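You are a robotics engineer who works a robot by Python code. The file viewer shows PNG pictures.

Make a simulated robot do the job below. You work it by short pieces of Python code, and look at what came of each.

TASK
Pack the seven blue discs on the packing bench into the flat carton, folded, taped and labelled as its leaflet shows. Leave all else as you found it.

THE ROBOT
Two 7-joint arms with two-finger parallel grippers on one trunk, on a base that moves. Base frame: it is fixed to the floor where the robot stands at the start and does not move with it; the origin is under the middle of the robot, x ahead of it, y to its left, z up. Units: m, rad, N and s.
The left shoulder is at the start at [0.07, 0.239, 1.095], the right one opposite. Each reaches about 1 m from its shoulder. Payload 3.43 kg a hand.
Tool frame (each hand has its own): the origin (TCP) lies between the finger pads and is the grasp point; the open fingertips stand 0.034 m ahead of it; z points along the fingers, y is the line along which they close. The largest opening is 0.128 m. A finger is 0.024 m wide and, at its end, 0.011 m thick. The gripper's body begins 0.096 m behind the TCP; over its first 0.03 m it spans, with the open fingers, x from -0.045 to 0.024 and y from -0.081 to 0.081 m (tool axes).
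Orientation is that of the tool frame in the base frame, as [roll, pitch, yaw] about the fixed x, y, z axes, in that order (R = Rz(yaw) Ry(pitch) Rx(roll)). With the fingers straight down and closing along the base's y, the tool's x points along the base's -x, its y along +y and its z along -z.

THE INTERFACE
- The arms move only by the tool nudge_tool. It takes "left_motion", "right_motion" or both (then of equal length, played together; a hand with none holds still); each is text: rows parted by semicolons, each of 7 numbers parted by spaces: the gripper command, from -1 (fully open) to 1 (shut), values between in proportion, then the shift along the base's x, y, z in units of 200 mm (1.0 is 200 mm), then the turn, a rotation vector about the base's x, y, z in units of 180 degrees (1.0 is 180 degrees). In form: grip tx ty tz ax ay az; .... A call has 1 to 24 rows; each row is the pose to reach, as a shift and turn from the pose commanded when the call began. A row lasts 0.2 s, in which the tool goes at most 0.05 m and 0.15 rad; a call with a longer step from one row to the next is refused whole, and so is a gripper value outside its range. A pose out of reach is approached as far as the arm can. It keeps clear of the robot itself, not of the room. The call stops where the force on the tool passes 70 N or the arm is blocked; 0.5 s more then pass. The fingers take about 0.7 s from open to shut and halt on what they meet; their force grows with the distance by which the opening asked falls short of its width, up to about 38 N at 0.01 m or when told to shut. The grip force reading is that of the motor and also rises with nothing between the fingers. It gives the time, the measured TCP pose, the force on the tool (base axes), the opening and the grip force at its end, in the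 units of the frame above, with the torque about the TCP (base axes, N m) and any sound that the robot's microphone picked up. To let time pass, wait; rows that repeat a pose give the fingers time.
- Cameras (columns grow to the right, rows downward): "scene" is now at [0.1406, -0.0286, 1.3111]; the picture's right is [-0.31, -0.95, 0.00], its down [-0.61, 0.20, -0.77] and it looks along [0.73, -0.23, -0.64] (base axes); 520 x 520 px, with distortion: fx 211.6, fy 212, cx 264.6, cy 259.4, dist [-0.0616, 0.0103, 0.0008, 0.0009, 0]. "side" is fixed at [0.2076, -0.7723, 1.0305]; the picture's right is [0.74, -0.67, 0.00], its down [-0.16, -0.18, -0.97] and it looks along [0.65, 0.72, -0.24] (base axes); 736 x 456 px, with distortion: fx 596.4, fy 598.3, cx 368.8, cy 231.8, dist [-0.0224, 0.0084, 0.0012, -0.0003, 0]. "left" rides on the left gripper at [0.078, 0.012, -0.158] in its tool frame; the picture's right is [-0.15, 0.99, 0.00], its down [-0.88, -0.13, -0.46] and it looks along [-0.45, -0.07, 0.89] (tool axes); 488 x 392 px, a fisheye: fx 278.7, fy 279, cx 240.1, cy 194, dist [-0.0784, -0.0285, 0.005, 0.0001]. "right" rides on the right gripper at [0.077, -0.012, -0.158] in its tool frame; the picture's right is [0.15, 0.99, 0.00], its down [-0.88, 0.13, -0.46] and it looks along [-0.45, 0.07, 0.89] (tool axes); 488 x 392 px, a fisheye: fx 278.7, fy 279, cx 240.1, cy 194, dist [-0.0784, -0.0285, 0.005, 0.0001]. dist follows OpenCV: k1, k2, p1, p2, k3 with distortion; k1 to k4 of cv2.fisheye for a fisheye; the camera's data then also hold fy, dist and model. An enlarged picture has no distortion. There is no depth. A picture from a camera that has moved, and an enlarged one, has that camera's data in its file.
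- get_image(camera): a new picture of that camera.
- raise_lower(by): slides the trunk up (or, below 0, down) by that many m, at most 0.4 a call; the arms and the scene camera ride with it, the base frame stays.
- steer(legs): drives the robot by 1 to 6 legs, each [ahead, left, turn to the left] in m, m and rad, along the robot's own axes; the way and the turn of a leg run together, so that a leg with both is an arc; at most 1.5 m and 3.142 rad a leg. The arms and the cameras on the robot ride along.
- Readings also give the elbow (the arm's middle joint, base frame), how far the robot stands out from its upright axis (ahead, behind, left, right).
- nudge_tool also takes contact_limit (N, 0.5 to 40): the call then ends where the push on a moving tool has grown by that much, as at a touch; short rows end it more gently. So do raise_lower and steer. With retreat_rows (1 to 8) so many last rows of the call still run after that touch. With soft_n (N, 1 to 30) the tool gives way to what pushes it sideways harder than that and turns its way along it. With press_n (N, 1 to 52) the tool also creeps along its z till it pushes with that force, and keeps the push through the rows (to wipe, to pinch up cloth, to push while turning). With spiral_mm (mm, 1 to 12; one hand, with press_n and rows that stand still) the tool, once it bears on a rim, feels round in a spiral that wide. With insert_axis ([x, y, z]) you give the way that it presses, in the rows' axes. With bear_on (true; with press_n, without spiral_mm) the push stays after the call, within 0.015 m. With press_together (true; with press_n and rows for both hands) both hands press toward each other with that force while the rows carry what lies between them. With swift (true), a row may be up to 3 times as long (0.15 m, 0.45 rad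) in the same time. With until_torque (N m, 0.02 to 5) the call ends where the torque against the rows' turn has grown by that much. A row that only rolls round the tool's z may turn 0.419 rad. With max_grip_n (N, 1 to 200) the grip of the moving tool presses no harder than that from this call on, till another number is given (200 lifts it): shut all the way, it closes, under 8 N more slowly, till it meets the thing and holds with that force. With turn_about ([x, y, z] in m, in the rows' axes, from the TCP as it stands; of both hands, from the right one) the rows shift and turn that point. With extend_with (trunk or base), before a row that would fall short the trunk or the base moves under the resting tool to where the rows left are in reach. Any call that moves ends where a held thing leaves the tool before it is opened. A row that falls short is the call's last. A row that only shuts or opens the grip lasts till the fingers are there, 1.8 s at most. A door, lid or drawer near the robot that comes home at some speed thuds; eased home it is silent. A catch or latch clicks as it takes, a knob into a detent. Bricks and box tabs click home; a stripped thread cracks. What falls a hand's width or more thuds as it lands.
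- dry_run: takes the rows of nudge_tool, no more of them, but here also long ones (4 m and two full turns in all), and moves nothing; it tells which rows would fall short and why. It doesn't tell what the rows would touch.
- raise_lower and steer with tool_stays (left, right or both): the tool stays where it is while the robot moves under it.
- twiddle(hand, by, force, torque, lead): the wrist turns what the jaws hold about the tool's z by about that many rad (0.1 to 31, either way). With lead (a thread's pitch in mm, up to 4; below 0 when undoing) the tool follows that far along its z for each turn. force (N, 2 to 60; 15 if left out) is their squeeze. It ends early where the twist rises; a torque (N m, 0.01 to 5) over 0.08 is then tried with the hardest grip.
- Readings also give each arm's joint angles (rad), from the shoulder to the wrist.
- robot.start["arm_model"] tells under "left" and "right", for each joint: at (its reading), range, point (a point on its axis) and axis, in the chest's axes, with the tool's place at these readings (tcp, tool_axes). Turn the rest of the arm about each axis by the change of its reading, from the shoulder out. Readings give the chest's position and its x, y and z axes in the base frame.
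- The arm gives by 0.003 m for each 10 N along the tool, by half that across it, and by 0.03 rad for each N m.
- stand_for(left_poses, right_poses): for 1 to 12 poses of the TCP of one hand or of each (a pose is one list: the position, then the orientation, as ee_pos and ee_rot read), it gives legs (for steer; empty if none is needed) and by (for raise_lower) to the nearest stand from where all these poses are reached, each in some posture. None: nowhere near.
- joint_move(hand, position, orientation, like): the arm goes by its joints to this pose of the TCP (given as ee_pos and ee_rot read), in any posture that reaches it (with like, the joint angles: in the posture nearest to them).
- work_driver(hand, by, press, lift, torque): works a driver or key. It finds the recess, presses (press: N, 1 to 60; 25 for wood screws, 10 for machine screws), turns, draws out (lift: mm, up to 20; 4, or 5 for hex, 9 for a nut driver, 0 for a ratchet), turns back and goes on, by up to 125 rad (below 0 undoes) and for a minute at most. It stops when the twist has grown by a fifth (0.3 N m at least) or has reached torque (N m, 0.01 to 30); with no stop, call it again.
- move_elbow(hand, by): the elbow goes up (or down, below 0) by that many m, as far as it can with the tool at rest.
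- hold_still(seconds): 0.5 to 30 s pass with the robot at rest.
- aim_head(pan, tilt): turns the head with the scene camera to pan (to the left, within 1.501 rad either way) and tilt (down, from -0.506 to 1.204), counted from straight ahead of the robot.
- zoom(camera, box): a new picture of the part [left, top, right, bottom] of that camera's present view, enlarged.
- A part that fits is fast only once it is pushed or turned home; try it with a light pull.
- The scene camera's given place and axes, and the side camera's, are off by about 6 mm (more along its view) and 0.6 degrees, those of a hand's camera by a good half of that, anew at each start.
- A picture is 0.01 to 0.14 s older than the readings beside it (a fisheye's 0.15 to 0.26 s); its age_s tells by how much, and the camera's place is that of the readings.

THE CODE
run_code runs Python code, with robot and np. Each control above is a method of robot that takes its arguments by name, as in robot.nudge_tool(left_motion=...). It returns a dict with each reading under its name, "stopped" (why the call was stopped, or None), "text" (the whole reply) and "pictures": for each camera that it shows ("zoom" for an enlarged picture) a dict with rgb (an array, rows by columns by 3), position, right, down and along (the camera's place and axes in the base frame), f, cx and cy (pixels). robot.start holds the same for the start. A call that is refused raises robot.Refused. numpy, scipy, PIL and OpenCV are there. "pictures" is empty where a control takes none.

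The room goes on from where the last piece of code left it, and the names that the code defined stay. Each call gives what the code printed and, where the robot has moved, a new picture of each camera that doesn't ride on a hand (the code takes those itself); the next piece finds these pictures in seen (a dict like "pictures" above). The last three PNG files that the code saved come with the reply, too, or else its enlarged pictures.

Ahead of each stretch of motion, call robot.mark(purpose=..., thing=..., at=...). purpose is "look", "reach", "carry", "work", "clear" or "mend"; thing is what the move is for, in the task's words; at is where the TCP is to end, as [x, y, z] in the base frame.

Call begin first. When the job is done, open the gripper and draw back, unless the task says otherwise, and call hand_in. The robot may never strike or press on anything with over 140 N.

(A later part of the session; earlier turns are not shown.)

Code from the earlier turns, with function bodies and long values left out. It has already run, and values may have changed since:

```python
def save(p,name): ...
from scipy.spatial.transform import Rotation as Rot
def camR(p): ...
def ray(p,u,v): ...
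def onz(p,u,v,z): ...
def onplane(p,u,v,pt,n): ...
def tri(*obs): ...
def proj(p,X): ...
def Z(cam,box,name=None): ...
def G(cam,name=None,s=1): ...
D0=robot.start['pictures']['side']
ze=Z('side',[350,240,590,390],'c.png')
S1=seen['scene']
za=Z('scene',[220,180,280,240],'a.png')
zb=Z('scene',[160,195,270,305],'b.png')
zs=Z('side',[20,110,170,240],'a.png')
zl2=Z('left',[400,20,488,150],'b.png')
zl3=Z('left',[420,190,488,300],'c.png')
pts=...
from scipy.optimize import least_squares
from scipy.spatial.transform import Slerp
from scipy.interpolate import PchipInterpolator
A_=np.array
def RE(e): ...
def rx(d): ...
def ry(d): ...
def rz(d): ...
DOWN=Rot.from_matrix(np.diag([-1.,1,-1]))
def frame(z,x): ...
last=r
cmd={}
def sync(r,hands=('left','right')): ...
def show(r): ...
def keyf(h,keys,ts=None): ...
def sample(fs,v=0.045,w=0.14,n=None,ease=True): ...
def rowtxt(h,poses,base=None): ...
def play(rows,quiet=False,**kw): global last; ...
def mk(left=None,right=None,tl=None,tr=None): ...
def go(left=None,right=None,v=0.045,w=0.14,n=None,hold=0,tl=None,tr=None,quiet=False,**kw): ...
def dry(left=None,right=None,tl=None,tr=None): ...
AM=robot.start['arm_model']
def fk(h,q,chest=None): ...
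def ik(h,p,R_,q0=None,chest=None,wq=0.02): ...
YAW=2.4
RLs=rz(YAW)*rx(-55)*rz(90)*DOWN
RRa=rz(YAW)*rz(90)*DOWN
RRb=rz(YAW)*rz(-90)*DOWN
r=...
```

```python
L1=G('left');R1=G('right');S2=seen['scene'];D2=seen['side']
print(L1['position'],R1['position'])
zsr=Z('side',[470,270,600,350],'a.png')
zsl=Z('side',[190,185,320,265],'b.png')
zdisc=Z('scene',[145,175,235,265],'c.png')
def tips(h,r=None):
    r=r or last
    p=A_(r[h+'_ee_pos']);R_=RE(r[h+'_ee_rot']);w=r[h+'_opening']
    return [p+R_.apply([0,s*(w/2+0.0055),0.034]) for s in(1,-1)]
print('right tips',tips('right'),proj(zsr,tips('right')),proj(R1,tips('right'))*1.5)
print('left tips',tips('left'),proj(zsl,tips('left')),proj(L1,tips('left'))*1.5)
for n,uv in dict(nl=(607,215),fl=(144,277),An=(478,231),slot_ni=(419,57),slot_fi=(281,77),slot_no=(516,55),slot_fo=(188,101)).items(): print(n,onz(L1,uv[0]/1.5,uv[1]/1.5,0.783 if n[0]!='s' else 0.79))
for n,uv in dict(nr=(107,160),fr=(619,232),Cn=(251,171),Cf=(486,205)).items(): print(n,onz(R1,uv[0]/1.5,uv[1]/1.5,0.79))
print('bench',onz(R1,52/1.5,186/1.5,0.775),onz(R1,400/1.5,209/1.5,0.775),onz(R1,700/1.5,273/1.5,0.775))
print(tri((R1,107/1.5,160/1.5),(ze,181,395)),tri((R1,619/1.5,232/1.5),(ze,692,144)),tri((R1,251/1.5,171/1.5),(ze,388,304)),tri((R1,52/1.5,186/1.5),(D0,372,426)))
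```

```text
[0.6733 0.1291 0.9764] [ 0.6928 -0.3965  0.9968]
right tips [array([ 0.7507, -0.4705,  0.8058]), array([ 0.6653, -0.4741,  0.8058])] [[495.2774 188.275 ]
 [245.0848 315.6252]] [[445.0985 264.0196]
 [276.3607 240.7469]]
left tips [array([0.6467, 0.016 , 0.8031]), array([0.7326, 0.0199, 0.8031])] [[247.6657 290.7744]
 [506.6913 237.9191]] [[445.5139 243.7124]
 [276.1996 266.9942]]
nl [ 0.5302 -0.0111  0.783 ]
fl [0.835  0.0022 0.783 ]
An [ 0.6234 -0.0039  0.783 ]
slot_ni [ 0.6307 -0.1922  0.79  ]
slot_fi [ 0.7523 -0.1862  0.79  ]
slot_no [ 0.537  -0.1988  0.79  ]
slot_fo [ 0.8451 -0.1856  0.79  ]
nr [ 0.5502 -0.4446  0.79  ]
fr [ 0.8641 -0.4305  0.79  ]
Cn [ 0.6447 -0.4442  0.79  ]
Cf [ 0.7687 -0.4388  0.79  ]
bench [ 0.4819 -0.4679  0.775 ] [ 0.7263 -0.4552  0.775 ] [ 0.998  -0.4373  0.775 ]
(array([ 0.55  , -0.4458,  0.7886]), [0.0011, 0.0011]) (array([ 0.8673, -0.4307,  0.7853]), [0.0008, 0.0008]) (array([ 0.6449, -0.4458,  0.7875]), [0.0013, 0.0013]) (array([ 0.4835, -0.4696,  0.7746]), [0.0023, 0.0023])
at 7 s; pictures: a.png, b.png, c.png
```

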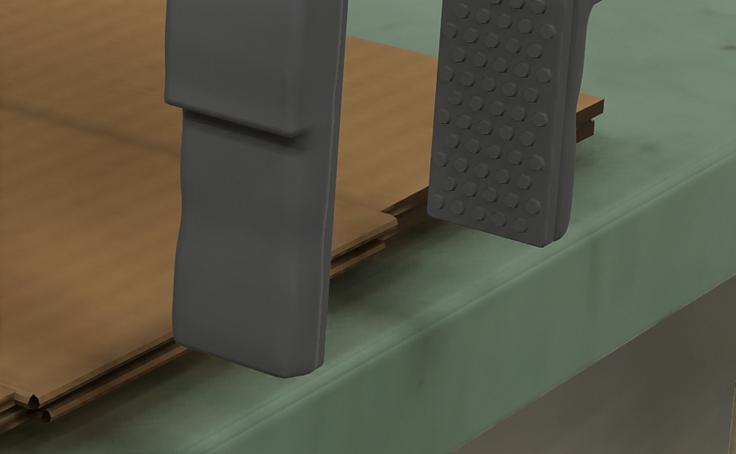

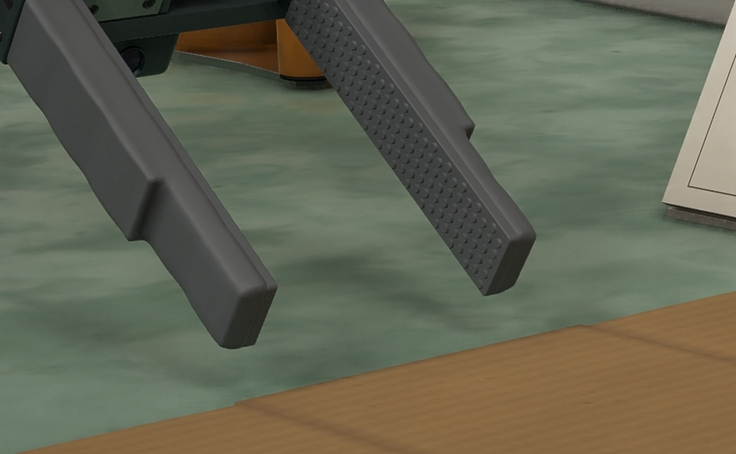

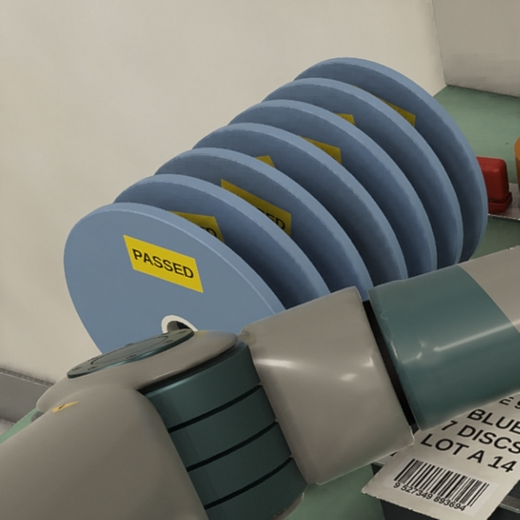

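```python
robot.mark(purpose='reach',thing='flat carton (stop at its left fold)',at=[0.688,0.034,0.808])
sync(last,['left'])
r=go(left=[([0.688,0.034,0.798],RLs,0.07)],v=0.003,contact_limit=3)
```

```text
t 8.7 stopped: stopped in row 9 (left hand): the force on the tool changed by as much as was asked; the commanded pose now lies on the row's line, as far along as the tool got
  left p [0.6894 0.0397 0.8102] rot [ 3.138 -0.959 -1.526] F [-1.4  1.6  1.4] T [ 0.01 -0.04 -0.02] open 0.0714 gf 0.2 
     q [ 1.063  0.552 -1.093  1.428  1.852 -1.033  2.189] elb [0.4064 0.4395 0.9252]
  right p [ 0.7082 -0.4723  0.8394] rot [-3.141  0.003  1.612] F [ 0.6  1.  -0.3] T [0.01 0.02 0.  ] open 0.0745 gf 0.0 
     q [ 1.44   0.857 -1.368  1.178 -1.695  1.63  -1.304] elb [ 0.3728 -0.5389  1.0602]
  >> left joints allow a turn about the tool's z of: [5.061, -0.873]
  >> stopped in row 9 (left hand): the force on the tool changed by as much as was asked; the commanded pose now lies on the row's line, as far along as the tool got
at 9 s; pictures: scene, side
```

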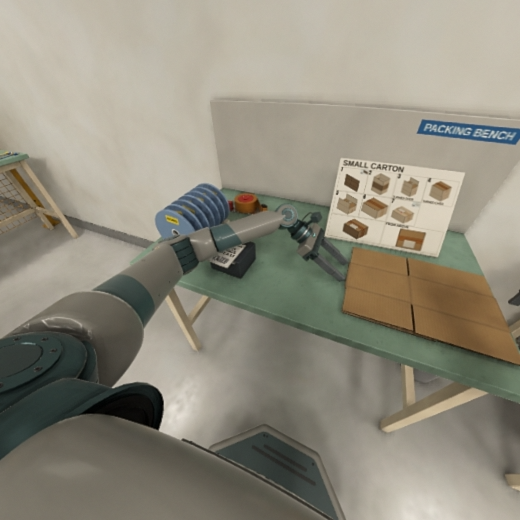

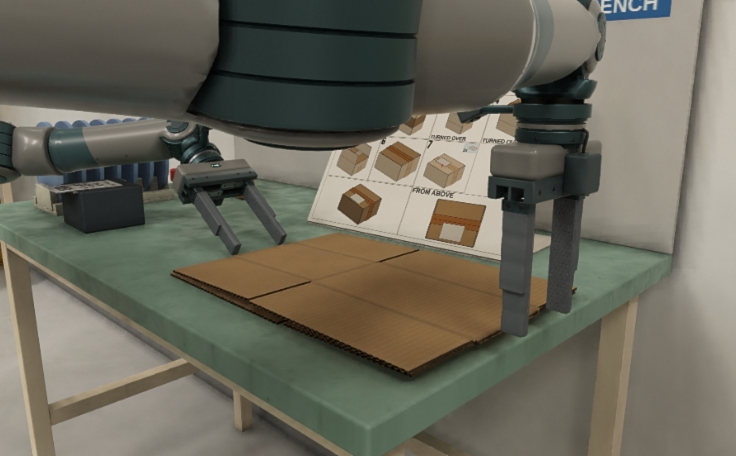

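```python
ZT=0.781
robot.mark(purpose='reach',thing='flat carton (its two folded edges)',at=[0.707,-0.454,0.8175])
r=go(left=[([0.689,0.025,0.8108],RLs,0.07)],right=[([0.707,-0.463,0.8175],RRb,0.07)],v=0.01,quiet=True)
r=go(right=[([0.707,-0.447,0.8175],RRb,0.07)],v=0.0015,contact_limit=6)
print(robot.aim_head(pan=-0.3,tilt=0.72)['stopped'])
Z('side',[440,270,600,370],'a.png');Z('side',[160,205,320,305],'b.png')
```

```text
t 12.8 stopped: None
  left p [0.6884 0.0254 0.8104] rot [-3.14  -0.957 -1.524] F [-0.4  4.3  0.7] T [ 0.1  -0.02  0.01] open 0.0706 gf 0.4 
     q [ 1.066  0.534 -1.1    1.433  1.833 -1.021  2.215] elb [0.4138 0.4308 0.9234]
  right p [ 0.7056 -0.4501  0.8172] rot [-3.138  0.006  1.615] F [-1.4 -5.4  1.3] T [-0.18  0.04  0.12] open 0.0702 gf 0.0 
     q [ 1.407  0.84  -1.375  1.22  -1.707  1.602 -1.248] elb [ 0.3797 -0.5369  1.0498]
  >> right joints allow a turn about the tool's z of: [4.189, -1.745]
None
at 14 s; pictures: scene, side, a.png, b.png
```

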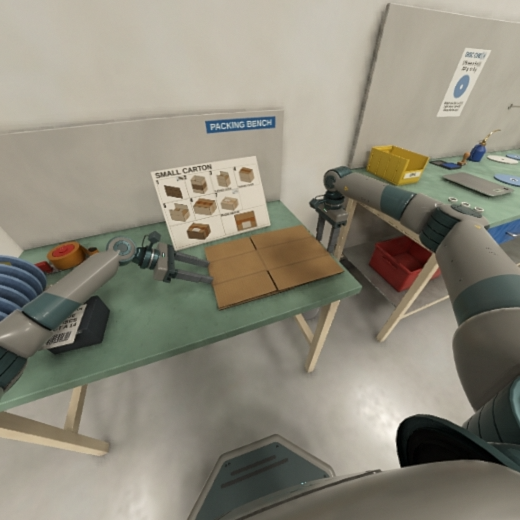

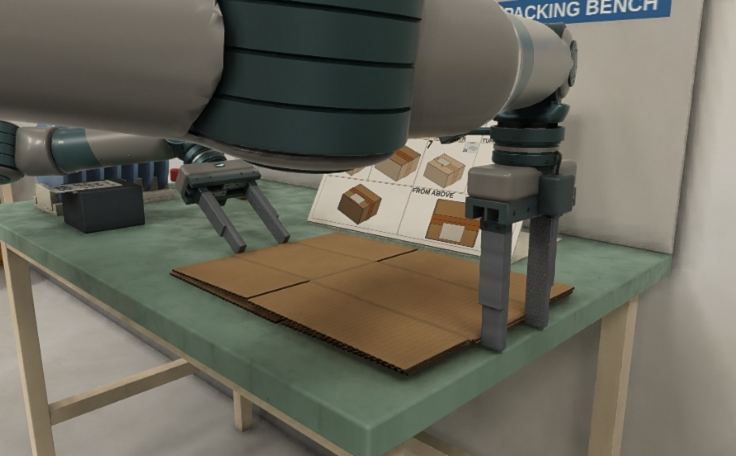

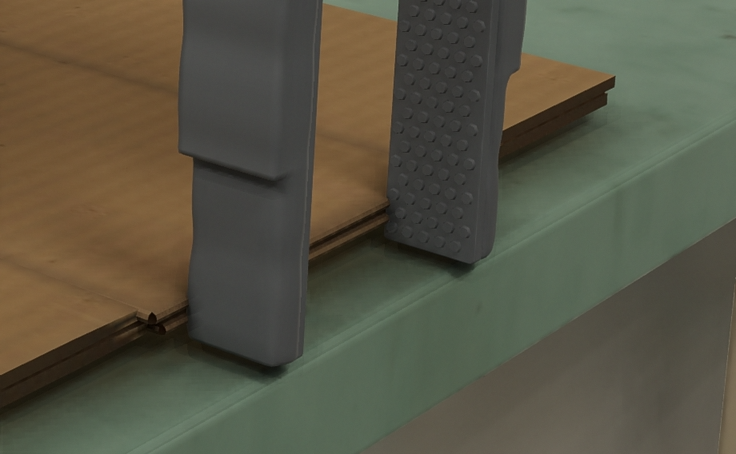

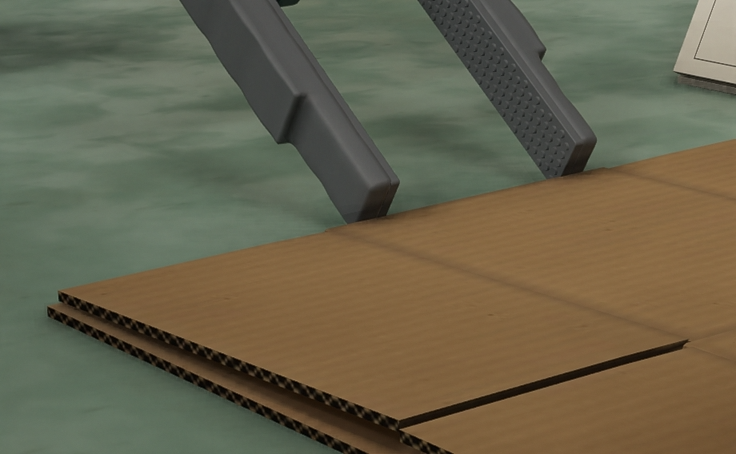

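```python
ex=rz(2.6).apply([1,0,0]);ey=rz(2.6).apply([0,1,0]);ez=A_([0,0,1.])
cpt=A_([0.012,0,0.026])
C0=cmd['right'][0]+cmd['right'][1].apply(cpt)
a_=0.1885;th0=np.radians(2.2)
Dp=C0+a_*(np.cos(th0)*ey-np.sin(th0)*ez)
print(C0,Dp)
def openpose(th):
    R_=Rot.from_rotvec(-ex*np.radians(0.3*(th-2.2)))*RRb
    t=np.radians(th);C=Dp+a_*(-np.cos(t)*ey+np.sin(t)*ez)
    return C-R_.apply(cpt),R_,0.07
robot.mark(purpose='work',thing='flat carton (open it into a sleeve)',at=list(openpose(35)[0]))
r=go(right=lambda s:openpose(2.2+s*(35-2.2)),v=0.008,contact_limit=25)
Z('side',[400,150,640,370],'a.png')
```

```text
[ 0.7065 -0.435   0.7915] [ 0.698  -0.2468  0.7843]
t 19.4 stopped: None
  left p [0.69   0.0353 0.8102] rot [-3.14  -0.939 -1.532] F [-1.2 24.5  0.7] T [ 0.55  0.09 -0.33] open 0.0701 gf 0.4 
     q [ 1.075  0.543 -1.1    1.424  1.834 -1.044  2.203] elb [0.4167 0.4334 0.9269]
  right p [ 0.7027 -0.42    0.9226] rot [-3.14   0.209  1.607] F [  1.4 -28.    5.5] T [-0.85 -0.11  0.33] open 0.0702 gf 0.5 
     q [ 1.58   0.778 -1.414  1.337 -1.792  1.827 -1.091] elb [ 0.3971 -0.5179  1.1049]
  >> right joints allow a turn about the tool's z of: [4.014, -1.92]
at 19 s; pictures: scene, side, a.png
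```

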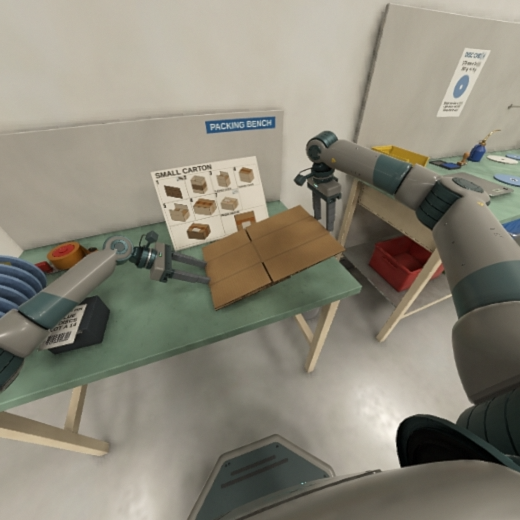

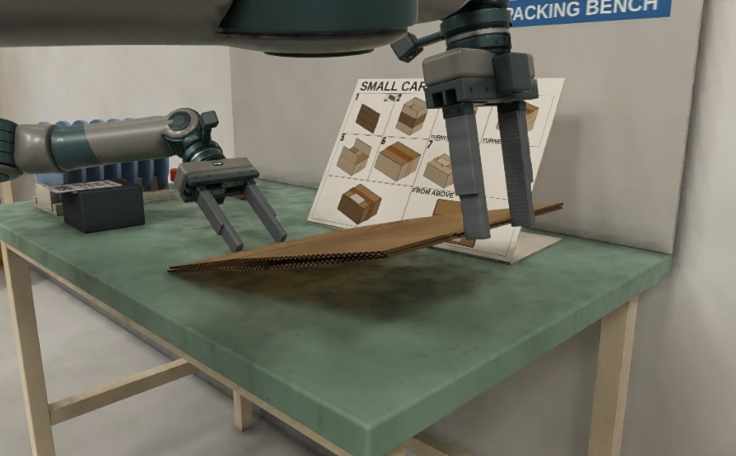

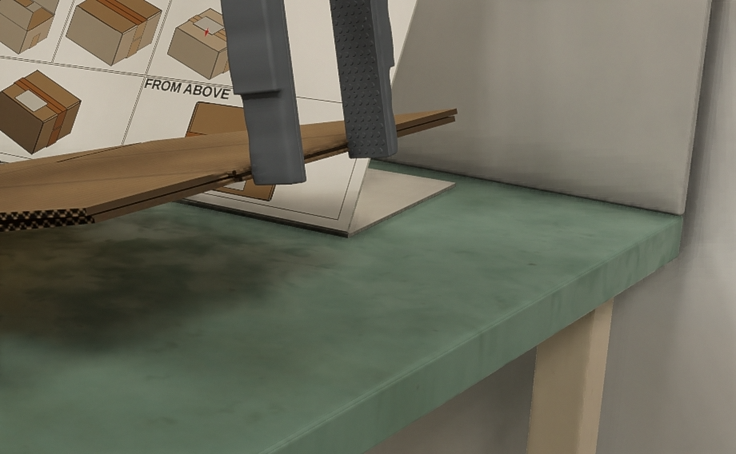

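```python
Z('side',[160,220,290,300],'a.png');Z('side',[270,215,400,295],'b.png');Z('scene',[200,200,350,320],'c.png')
```

```text
at 19 s; pictures: a.png, b.png, c.png
```

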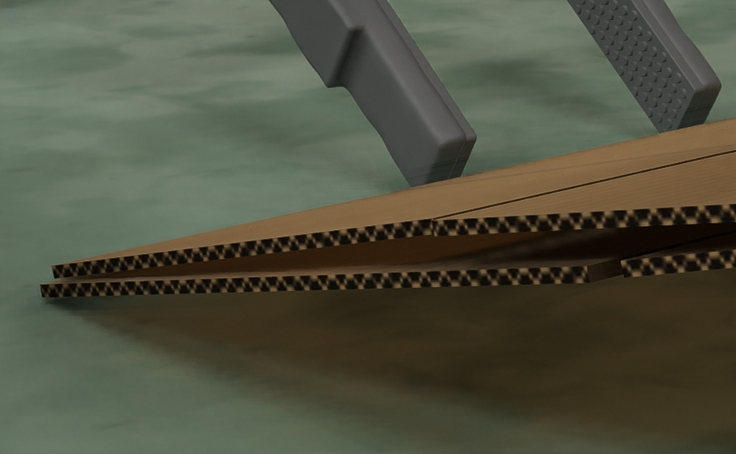

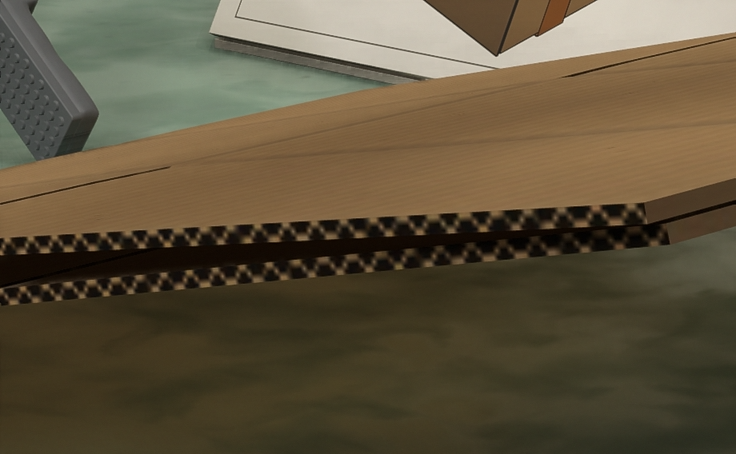

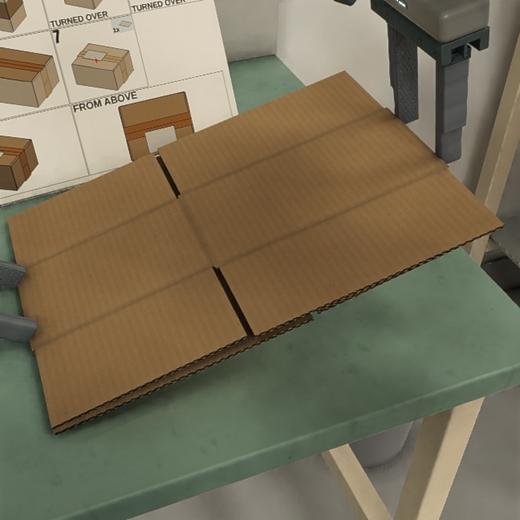

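```python
robot.mark(purpose='mend',thing='flat carton (lay it back, the squeeze did not open it)',at=[0.707,-0.465,0.82])
p2,R2,_=openpose(2.2)
r=go(right=lambda s:openpose(35-s*(35-2.2)),v=0.02,quiet=True)
def RP(phi,yaw=2.6): # right hand pointing ahead, pitched down by phi, jaws one above the other, camera on the left
    return rz(yaw)*frame([np.cos(np.radians(phi)),0,-np.sin(np.radians(phi))],[0,1,0])
lead=lambda w:A_([0,-w/2,0.034])
def atlead(P,R_,w): return A_(P)-R_.apply(lead(w))
pre=atlead([0.52,-0.215,0.80],RP(42),0.07);print(pre)
dry(left=[([0.689,0.03,0.835],RLs,0.07),([0.689,-0.13,0.832],RLs,0.07)],right=[([0.707,-0.46,0.825],RRb,0.07),([0.68,-0.45,0.88],RRb,0.07),([0.56,-0.28,0.89],RP(55),0.07),(pre,RP(42),0.07)])
show(r)
```

```text
[ 0.5182 -0.2151  0.8488]
10 rows: right hand would fall short: row 9, 10 (row 9: joint 4 at its end (1 is at the shoulder); short by 0.02 m and 0.052 rad; the last pose is in reach with the trunk moved by 0.1 m; with extend_with the robot looks for a place from which the rows are in reach)
t 21.2 stopped: None
  left p [0.6899 0.0269 0.8113] rot [-3.14  -0.959 -1.53 ] F [0.5 4.7 1.8] T [ 0.05  0.02 -0.12] open 0.0701 gf 0.0 
     q [ 1.066  0.532 -1.096  1.429  1.838 -1.023  2.206] elb [0.4116 0.4333 0.9236]
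  right p [ 0.7063 -0.4483  0.8177] rot [3.141 0.007 1.612] F [-0.4 -3.9 -1.4] T [-0.1  -0.05  0.12] open 0.0702 gf 0.3 
     q [ 1.401  0.843 -1.365  1.23  -1.712  1.606 -1.239] elb [ 0.3744 -0.538   1.0505]
  >> right joints allow a turn about the tool's z of: [4.189, -1.745]
at 21 s; pictures: scene, side
```

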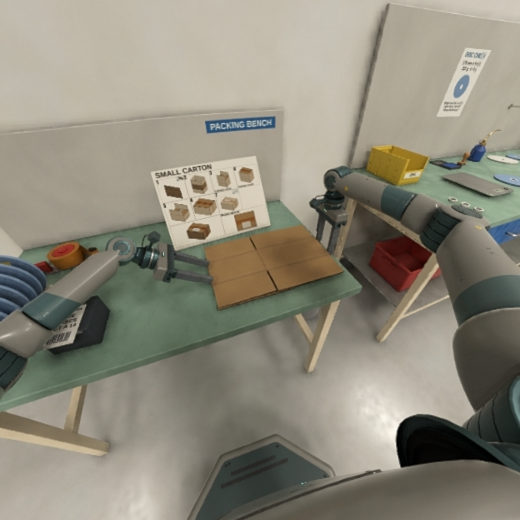

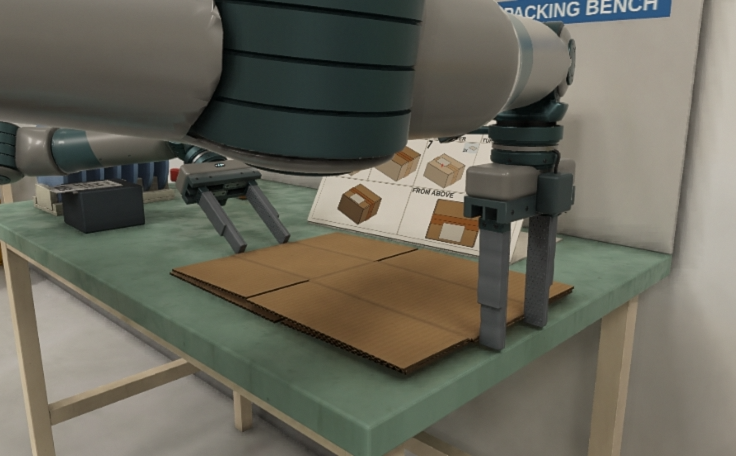

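```python
robot.mark(purpose='clear',thing='flat carton',at=[0.707,-0.462,0.94])
go(left=[([0.689,0.042,0.814],RLs,0.07)],right=[([0.707,-0.46,0.82],RRb,0.07)],quiet=True)
r=robot.raise_lower(by=0.12);last=r;sync(r);show(r)
pre=atlead([0.52,-0.217,0.80],RP(42),0.07)
KL=[([0.689,-0.10,0.86],RLs,0.07),([0.692,-0.135,0.834],RLs,0.07)]
KR=[([0.54,-0.26,0.91],RP(48),0.07),(pre,RP(42),0.07)]
dry(left=KL,right=KR)
```

```text
t 24.3 stopped: None
  left p [0.6891 0.0426 0.933 ] rot [-3.139 -0.963 -1.528] F [ 0.1 -0.9 -0.8] T [ 0.01  0.   -0.01] open 0.0701 gf 0.1 
     q [ 1.065  0.559 -1.091  1.433  1.859 -1.033  2.185] elb [0.41   0.4428 1.0461]
  right p [ 0.7053 -0.4609  0.9402] rot [-3.141  0.002  1.61 ] F [ 0.5 -0.3 -0.1] T [ 0.01  0.   -0.03] open 0.0702 gf 0.0 
     q [ 1.407  0.855 -1.368  1.211 -1.703  1.602 -1.269] elb [ 0.3728 -0.5449  1.1741]
9 rows: right hand would fall short: row 8, 9 (row 8: joint 5 at its end (1 is at the shoulder); short by 0.019 m and 0.035 rad; another posture of the arm reaches the last pose; with extend_with the robot looks for a place from which the rows are in reach)
at 24 s; pictures: scene, side
```

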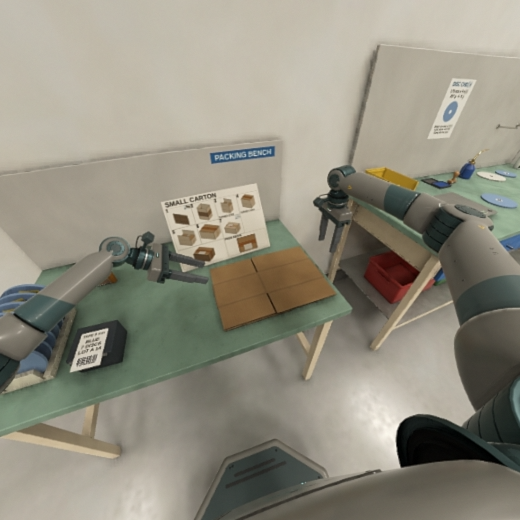

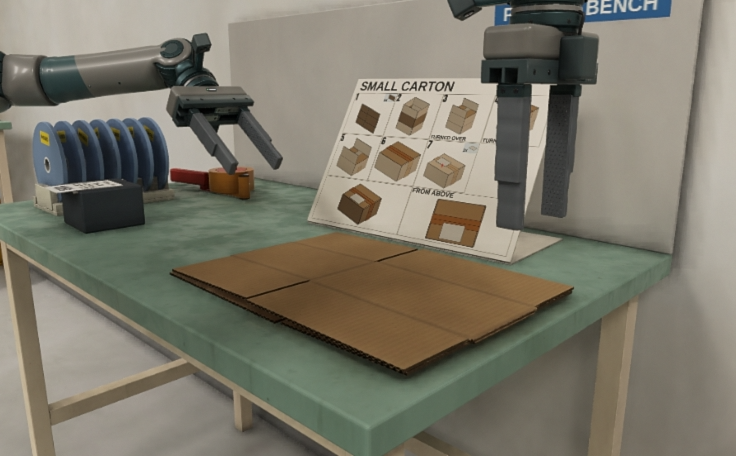

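```python
D3=seen['side'];S3=seen['scene']
zgun=Z('side',[160,150,270,215],'a.png');zrack=Z('side',[25,112,185,222],'b.png');zk=Z('scene',[20,240,150,400],'c.png')
def track(h,poses,q0,chest=None,verbose=True):
    q=A_(q0,float);out=[]
    for p,R_ in poses:
        q,e=ik(h,A_(p,float),R_,q,chest);out.append(q)
        if verbose: print('   ',np.round(q,2),'err %.3f'%e,'elb',np.round(fk(h,q,chest)[2][3],2))
    return out
def branches(h,p,R_,chest=None,n=40):
    rng=np.random.default_rng(0);lim=A_(AM[h]['range']);S=[]
    for i in range(n):
        q,e=ik(h,A_(p,float),R_,rng.uniform(lim[:,0],lim[:,1]),chest,wq=0.001)
        if e<0.01: S.append((np.min(np.minimum(q-lim[:,0],lim[:,1]-q)),q))
    S.sort(key=lambda t:-t[0])
    for m,q in S[:8]: print('  margin %.2f'%m,np.round(q,2),'elb',np.round(fk(h,q,chest)[2][3],2))
    return [q for m,q in S]
def RP2(phi,yaw=2.6): return RP(phi,yaw)*rz(180)
print('cam left');branches('right',pre,RP(42))
print('cam right');branches('right',pre,RP2(42))
print('open end');branches('right',[0.6,-0.08,0.97],RP(0))
print('now',last['right_joint angles'])
```

```text
cam left
  margin 0.10 [ 0.13  0.56 -0.53  2.42  0.05 -1.53  2.29] elb [ 0.15 -0.45  0.85]
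  margin 0.10 [ 0.52  0.85 -1.08  2.42  0.07 -1.49  2.79] elb [ 0.24 -0.54  0.96]
  margin 0.04 [ 0.73  0.9  -1.34  2.42  0.08 -1.48  2.96] elb [ 0.27 -0.56  1.  ]
  margin 0.00 [ 0.   -0.4   0.24  2.42 -0.04 -1.53  1.08] elb [ 0.1  -0.08  0.82]
  margin 0.00 [ 1.15  0.89 -1.85  2.42  0.08 -1.46 -3.  ] elb [ 0.33 -0.55  1.09]
  margin 0.00 [ 0.78  0.9  -1.4   2.42  0.08 -1.48  3.  ] elb [ 0.28 -0.56  1.01]
  margin 0.00 [ 1.15  0.89 -1.85  2.42  0.08 -1.46 -3.  ] elb [ 0.33 -0.55  1.09]
cam right
  margin 0.10 [-0.    0.23 -0.22  2.42  0.02 -1.54 -1.28] elb [ 0.1  -0.33  0.8 ]
  margin 0.10 [ 0.02  0.31 -0.29  2.42  0.02 -1.54 -1.18] elb [ 0.11 -0.36  0.81]
  margin 0.10 [ 0.82  0.91 -1.46  2.42  0.08 -1.48 -0.11] elb [ 0.29 -0.56  1.02]
  margin 0.10 [ 0.94  0.91 -1.59  2.42  0.08 -1.47 -0.02] elb [ 0.3  -0.56  1.04]
  margin 0.10 [ 1.21  0.88 -1.94  2.42  0.08 -1.45  0.19] elb [ 0.34 -0.55  1.1 ]
  margin 0.00 [ 0.   -0.4   0.24  2.42 -0.04 -1.53 -2.06] elb [ 0.1  -0.08  0.82]
  margin 0.00 [ 1.67  0.6  -2.57  2.42  0.06 -1.41  0.73] elb [ 0.44 -0.47  1.23]
  margin 0.00 [ 1.67  0.6  -2.57  2.42  0.06 -1.41  0.73] elb [ 0.44 -0.47  1.23]
open end
  margin 0.31 [ 0.35  0.37 -0.94  2.21 -0.79 -1.19  2.62] elb [ 0.23 -0.37  0.84]
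  margin 0.31 [ 0.04  0.02 -0.5   2.21  2.49  0.8  -1.04] elb [ 0.12 -0.23  0.79]
  margin 0.31 [ 0.45  0.43 -1.06  2.21  2.36  1.28 -0.42] elb [ 0.26 -0.39  0.86]
  margin 0.31 [ 0.93  0.53 -1.63  2.21  2.46  1.64 -0.03] elb [ 0.38 -0.43  0.98]
  margin 0.31 [ 0.6   0.49 -1.25  2.21  2.38  1.41 -0.29] elb [ 0.3  -0.42  0.9 ]
  margin 0.22 [ 0.52  0.46 -1.14  2.21 -0.78 -1.34  2.78] elb [ 0.28 -0.4   0.88]
  margin 0.11 [ 1.33  0.42 -2.11  2.21  2.67  1.89  0.37] elb [ 0.46 -0.39  1.1 ]
  margin 0.00 [ 0.78  0.53 -1.46  2.21 -0.72 -1.54  3.  ] elb [ 0.35 -0.43  0.94]
now [1.407, 0.855, -1.368, 1.211, -1.703, 1.602, -1.269]
at 24 s; pictures: a.png, b.png, c.png
```

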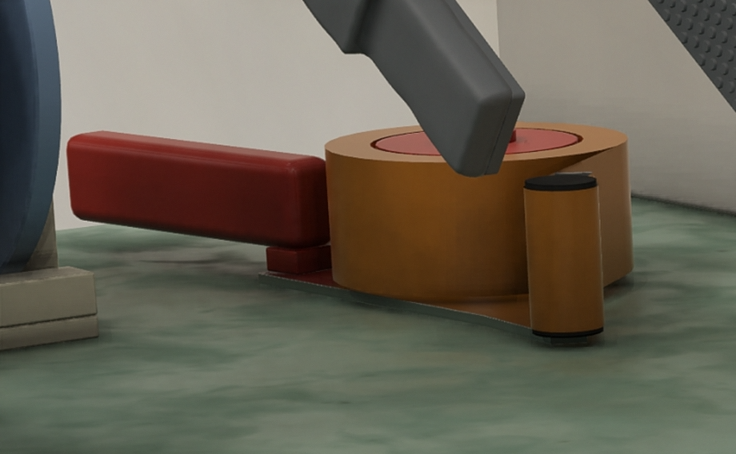

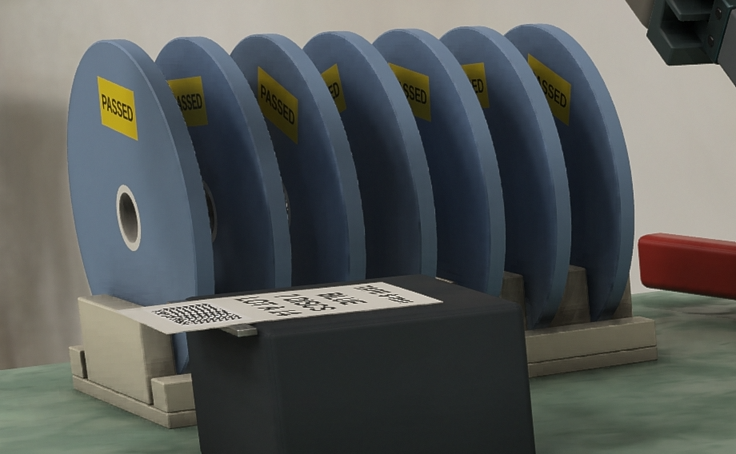

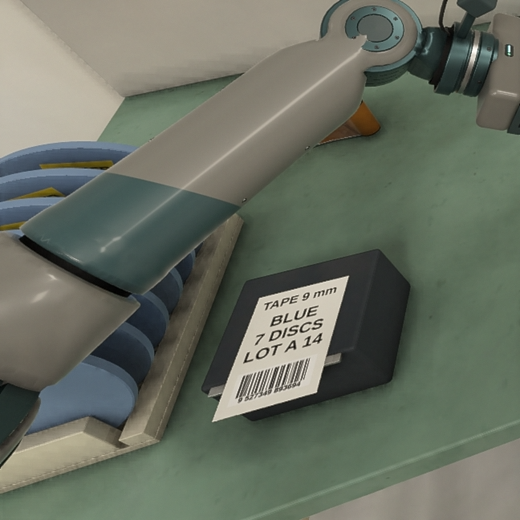

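```python
pre2=atlead([0.50,-0.225,0.86],RP(42),0.07)
lead=lambda w:A_([0,w/2,0.034])   # lower finger with the camera on the right
pre2=atlead([0.51,-0.225,0.85],RP2(42),0.07)
like=[0.94,0.91,-1.59,2.4,0.08,-1.47,0]
_=track('right',[(pre2,RP2(42)),(atlead([0.54,-0.217,0.79],RP2(42),0.07),RP2(42)),([0.59,-0.315,0.825],RP2(35)),([0.59,-0.25,0.92],RP2(15)),([0.6,-0.08,0.97],RP2(0)),([0.6,-0.13,1.1],RP2(30)),([0.62,-0.15,1.1],rz(-45)*RP2(70)),([0.62,-0.2,1.02],DOWN)],like)
robot.mark(purpose='reach',thing='top flap of the flat carton',at=list(pre2))
r=robot.joint_move(hand='right',position=list(pre2),orientation=list(RP2(42).as_euler('xyz')),like=like);last=r;sync(r,['right']);show(r)
pre=atlead([0.525,-0.217,0.795],RP2(42),0.07)
r=go(left=KL,right=[(pre,RP2(42),0.07)])
R2=G('right','a.png',1.5);L2=G('left','b.png',1.5);zn=Z('side',[190,235,330,335],'c.png')
```

```text
[ 1.01  0.95 -1.55  2.51  0.19 -1.53 -0.04] err 0.041 elb [ 0.31 -0.57  1.07]
    [ 0.95  0.9  -1.59  2.35  0.09 -1.41 -0.03] err 0.000 elb [ 0.31 -0.56  1.04]
    [ 0.92  1.09 -1.59  2.17 -0.06 -1.04  0.01] err 0.000 elb [ 0.25 -0.61  1.08]
    [ 0.86  0.99 -1.53  2.32 -0.43 -1.3   0.07] err 0.000 elb [ 0.27 -0.58  1.05]
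    [ 0.86  0.53 -1.55  2.21 -0.7  -1.59 -0.08] err 0.000 elb [ 0.36 -0.43  0.96]
    [ 1.2   0.58 -1.12  2.42  0.42 -1.88 -0.28] err 0.000 elb [ 0.42 -0.45  1.09]
    [ 1.58  0.47 -1.29  1.84  1.33 -2.01  0.43] err 0.000 elb [ 0.47 -0.41  1.23]
    [ 1.38  0.62 -1.18  1.72  1.46 -1.87  1.06] err 0.000 elb [ 0.43 -0.46  1.16]
Traceback (most recent call last):
  File "code21", line 8, in <module>
    r=robot.joint_move(hand='right',position=list(pre2),orientation=list(RP2(42).as_euler('xyz')),like=like);last=r;sync(r,['right']);show(r)
Refused: it found no way there; nothing moved
at 24 s; pictures: scene, side
```

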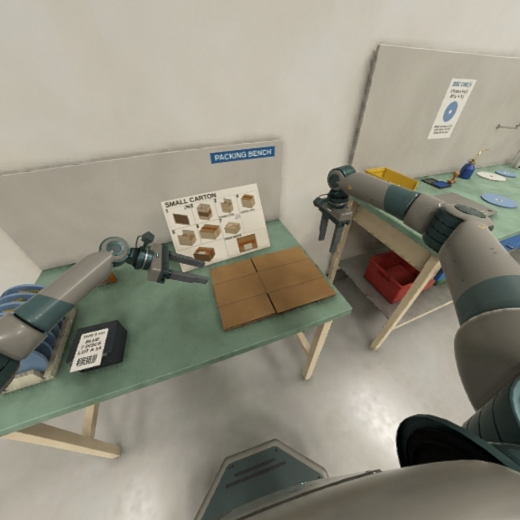

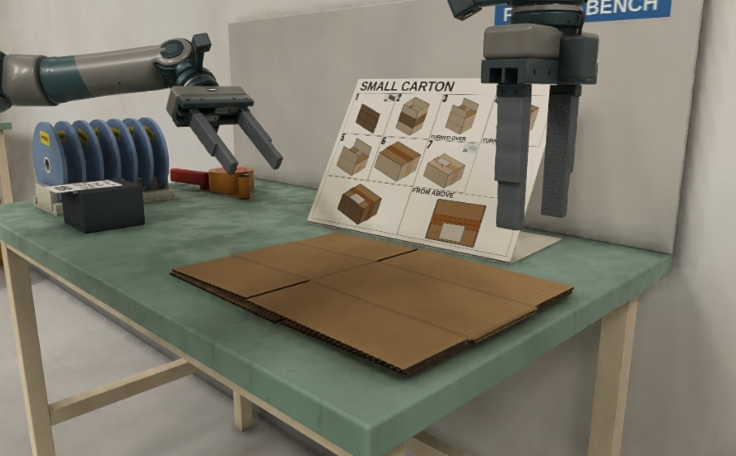

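```python
pre2=atlead([0.545,-0.26,0.835],RP2(42),0.07)
q,e=ik('right',pre2,RP2(42),like);print(q,e)
q0=A_(last['right_joint angles'])
for s in np.linspace(0,1,7): print(np.round(fk('right',q0+(q-q0)*s)[0],3))
robot.mark(purpose='reach',thing='top flap of the flat carton',at=list(pre2))
r=robot.joint_move(hand='right',position=list(pre2),orientation=list(RP2(42).as_euler('xyz')),like=list(q));last=r;sync(r,['right']);show(r)
pre=atlead([0.527,-0.217,0.797],RP2(42),0.07)
robot.mark(purpose='reach',thing='top flap of the flat carton',at=list(pre))
r=go(left=KL,right=[(atlead([0.527,-0.225,0.815],RP2(42),0.07),RP2(42),0.07),(pre,RP2(42),0.07)])
R2=G('right','a.png',1.5);L2=G('left','b.png',1.5);zn=Z('side',[190,235,330,335],'c.png')
```

```text
[ 1.0273  1.0348 -1.5525  2.4093  0.2107 -1.3467 -0.0801] 7.34420001972815e-05
[ 0.702 -0.46   0.944]
[ 0.722 -0.306  0.937]
[ 0.711 -0.188  0.982]
[ 0.7   -0.141  1.03 ]
[ 0.69  -0.156  1.029]
[ 0.648 -0.201  0.966]
[ 0.543 -0.26   0.884]
t 29.4 stopped: None
  left p [0.6893 0.0424 0.9335] rot [-3.137 -0.963 -1.528] F [-1.2  0.1 -0.6] T [0.   0.01 0.01] open 0.0701 gf 0.2 
     q [ 1.065  0.555 -1.091  1.426  1.861 -1.033  2.182] elb [0.4112 0.4438 1.0461]
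  right p [ 0.5438 -0.2593  0.8838] rot [-2.301  0.    -1.527] F [ 0.2  0.4 -0.1] T [ 0.01 -0.02 -0.02] open 0.0702 gf 0.0 
     q [ 0.97   1.035 -1.489  2.421  0.201 -1.361 -0.108] elb [ 0.2753 -0.5908  1.0792]
t 31.2 stopped: None
  left p [ 0.6917 -0.1346  0.8364] rot [ 3.14  -0.957 -1.53 ] F [-0.8  0.   0.2] T [-0.04  0.01 -0.01] open 0.0701 gf 0.0 
     q [ 1.     0.19  -1.171  1.14   1.695 -0.883  2.164] elb [0.4337 0.291  0.9931]
  right p [ 0.5241 -0.218   0.8457] rot [-2.308  0.006 -1.528] F [-0.4  0.3 -0.2] T [ 0.04  0.   -0.02] open 0.0702 gf 0.1 
     q [ 0.902  0.911 -1.548  2.407  0.087 -1.463 -0.047] elb [ 0.2993 -0.5585  1.0375]
  >> left joints allow a turn about the tool's z of: [5.061, -0.873]
  >> right joints allow a turn about the tool's z of: [4.712, -3.665]
at 31 s; pictures: scene, side, a.png, b.png, c.png
```

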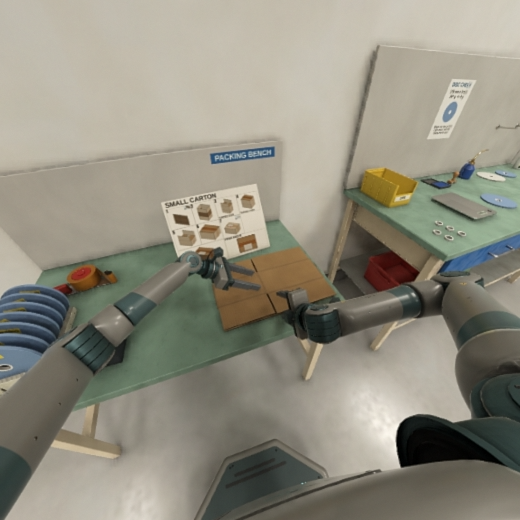

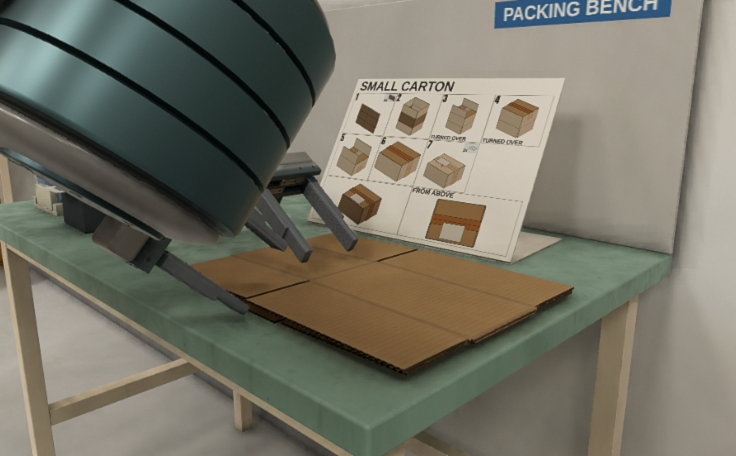

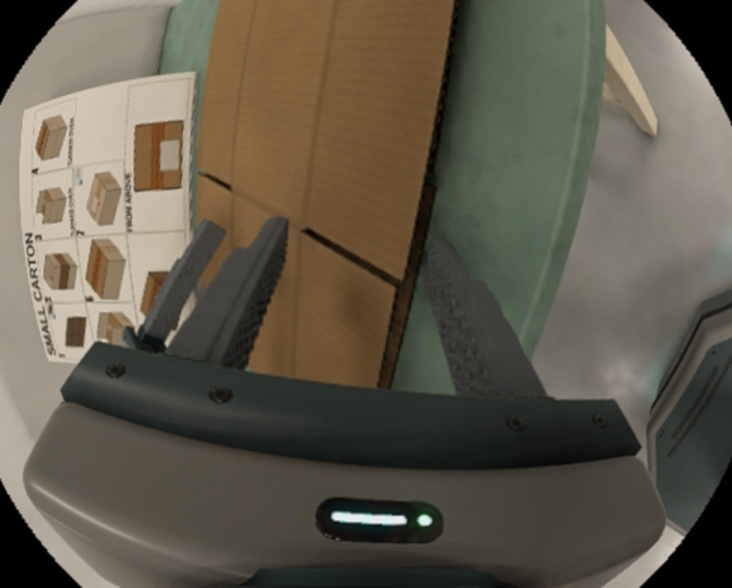

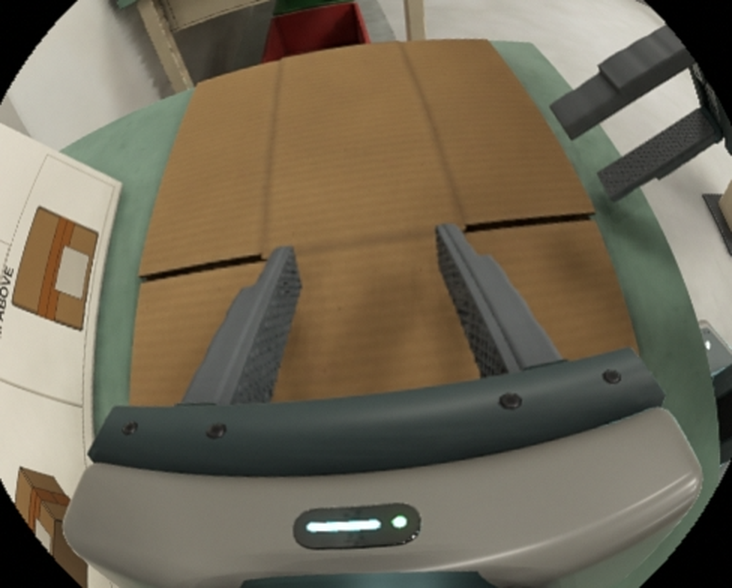

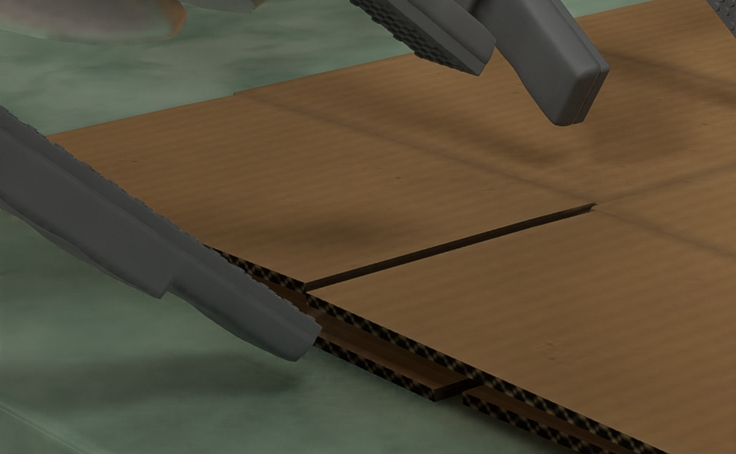

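```python
def leadpt(h,r=None,s=1,x=0):
    r=r or last
    return A_(r[h+'_ee_pos'])+RE(r[h+'_ee_rot']).apply([x,s*r[h+'_opening']/2,0.034])
obsD=[(zsr,[0.7507,-0.4705,0.8058],(497,226)),(zsr,[0.6653,-0.4741,0.8058],(250,358)),(zsl,[0.6467,0.016,0.8031],(246,316)),(zsl,[0.7326,0.0199,0.8031],(508,264)),
      (zn,leadpt('right',x=0.012),(321,326)),(zn,leadpt('right',s=-1,x=0.012),(477,76))]
CAL={}
def fixp(p,c):
    q=dict(p);M=camR(p);Rr=Rot.from_rotvec(M.T@c[3:])
    q['position']=A_(p['position'])+M.T@c[:3]
    for k in('right','down','along'): q[k]=Rr.apply(A_(p[k]))
    return q
def fitcam(obs,sp=0.006,sa=0.0105,sm=0.001):
    def res(c):
        o=[]
        for p,X,uv in obs:
            oo,d=ray(fixp(p,c),*uv);v=A_(X)-oo;o+=list((v-d*(v@d))/sm)
        return np.r_[o,c[:3]/sp,c[3:]/sa]
    s=least_squares(res,np.zeros(6));print(np.round(s.fun[:-6].reshape(-1,3)*sm*1000,1).tolist());return s.x
CAL['side']=fitcam(obsD);print(CAL)
fs=lambda p:fixp(p,CAL['side'])
zl4=Z('left',[360,100,440,170],'a.png');zr4=Z('right',[240,130,330,220],'b.png')
print('lead',leadpt('right'),proj(zl4,[leadpt('right',x=0.012),leadpt('right',x=-0.012)]),proj(zr4,[leadpt('right',x=0.012)]))
print('slot corner',tri((fs(zn),305,293),(L2,595/1.5,213/1.5)),tri((fs(zn),305,293),(R2,402/1.5,282/1.5)),tri((L2,595/1.5,213/1.5),(R2,402/1.5,282/1.5)))
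print('slot inner',tri((fs(zn),596,205),(L2,466/1.5,228/1.5)))
```

```text
[[0.1, -0.4, -0.1], [-0.0, 0.5, 0.6], [0.3, -0.0, 0.3], [-0.2, 0.2, 0.2], [0.2, -0.1, 0.1], [-0.3, -0.1, -1.1]]
{'side': array([ 0.0002,  0.0002,  0.0028,  0.0089, -0.0006, -0.0072])}
lead [ 0.5257 -0.2176  0.7969] [[185.3782 189.4926]
 [222.7351 253.6662]] [[259.4256 186.6701]]
slot corner (array([ 0.5408, -0.1953,  0.7922]), [0.0008, 0.0008]) (array([ 0.5416, -0.1981,  0.7934]), [0.0014, 0.0014]) (array([ 0.542 , -0.1962,  0.7929]), [0.0023, 0.0023])
slot inner (array([ 0.6344, -0.1899,  0.7934]), [0.0023, 0.0023])
at 31 s; pictures: a.png, b.png
```

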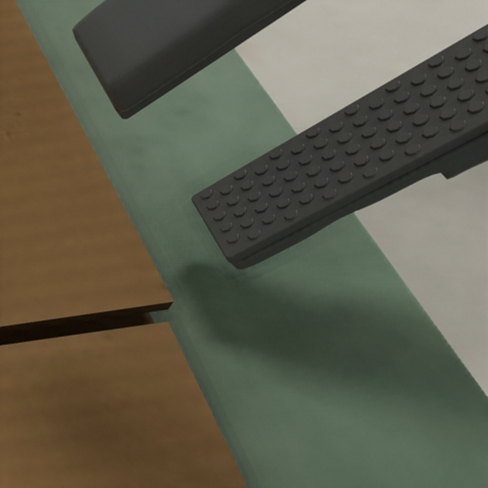

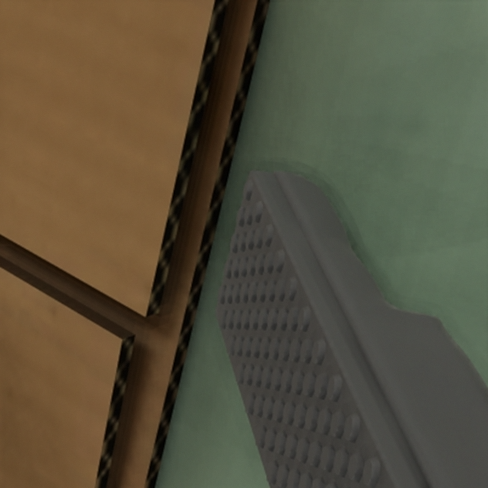

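```python
robot.mark(purpose='work',thing='top flap of the flat carton (slip a finger under it)',at=list(atlead([0.545,-0.217,0.789],RP2(42),0.07)))
r=go(left=[([0.692,-0.135,0.821],RLs,0.07)],right=[(atlead([0.535,-0.217,0.7892],RP2(42),0.07),RP2(42),0.07),(atlead([0.5455,-0.217,0.7892],RP2(42),0.07),RP2(42),0.07)],v=0.004,hold=2,contact_limit=4)
print(leadpt('right'))
zn=Z('side',[215,270,305,330],'a.png');zr4=Z('right',[250,130,330,210],'b.png')
```

```text
t 33.3 stopped: None
  left p [ 0.6924 -0.137   0.8227] rot [ 3.141 -0.957 -1.531] F [0.1 0.2 0.7] T [-0.03 -0.01  0.  ] open 0.0701 gf 0.1 
     q [ 0.995  0.182 -1.189  1.11   1.717 -0.866  2.131] elb [0.436  0.2856 0.9925]
  right p [ 0.5406 -0.2181  0.8387] rot [-2.31   0.005 -1.528] F [-0.7 -0.7 -0.4] T [ 0.01  0.06 -0.02] open 0.0703 gf 0.3 
     q [ 0.909  0.901 -1.538  2.347  0.103 -1.414 -0.061] elb [ 0.299  -0.555   1.0392]
  >> left joints allow a turn about the tool's z of: [5.061, -0.873]
  >> right joints allow a turn about the tool's z of: [4.712, -3.665]
[ 0.542  -0.2178  0.7898]
at 33 s; pictures: scene, side, a.png, b.png
```

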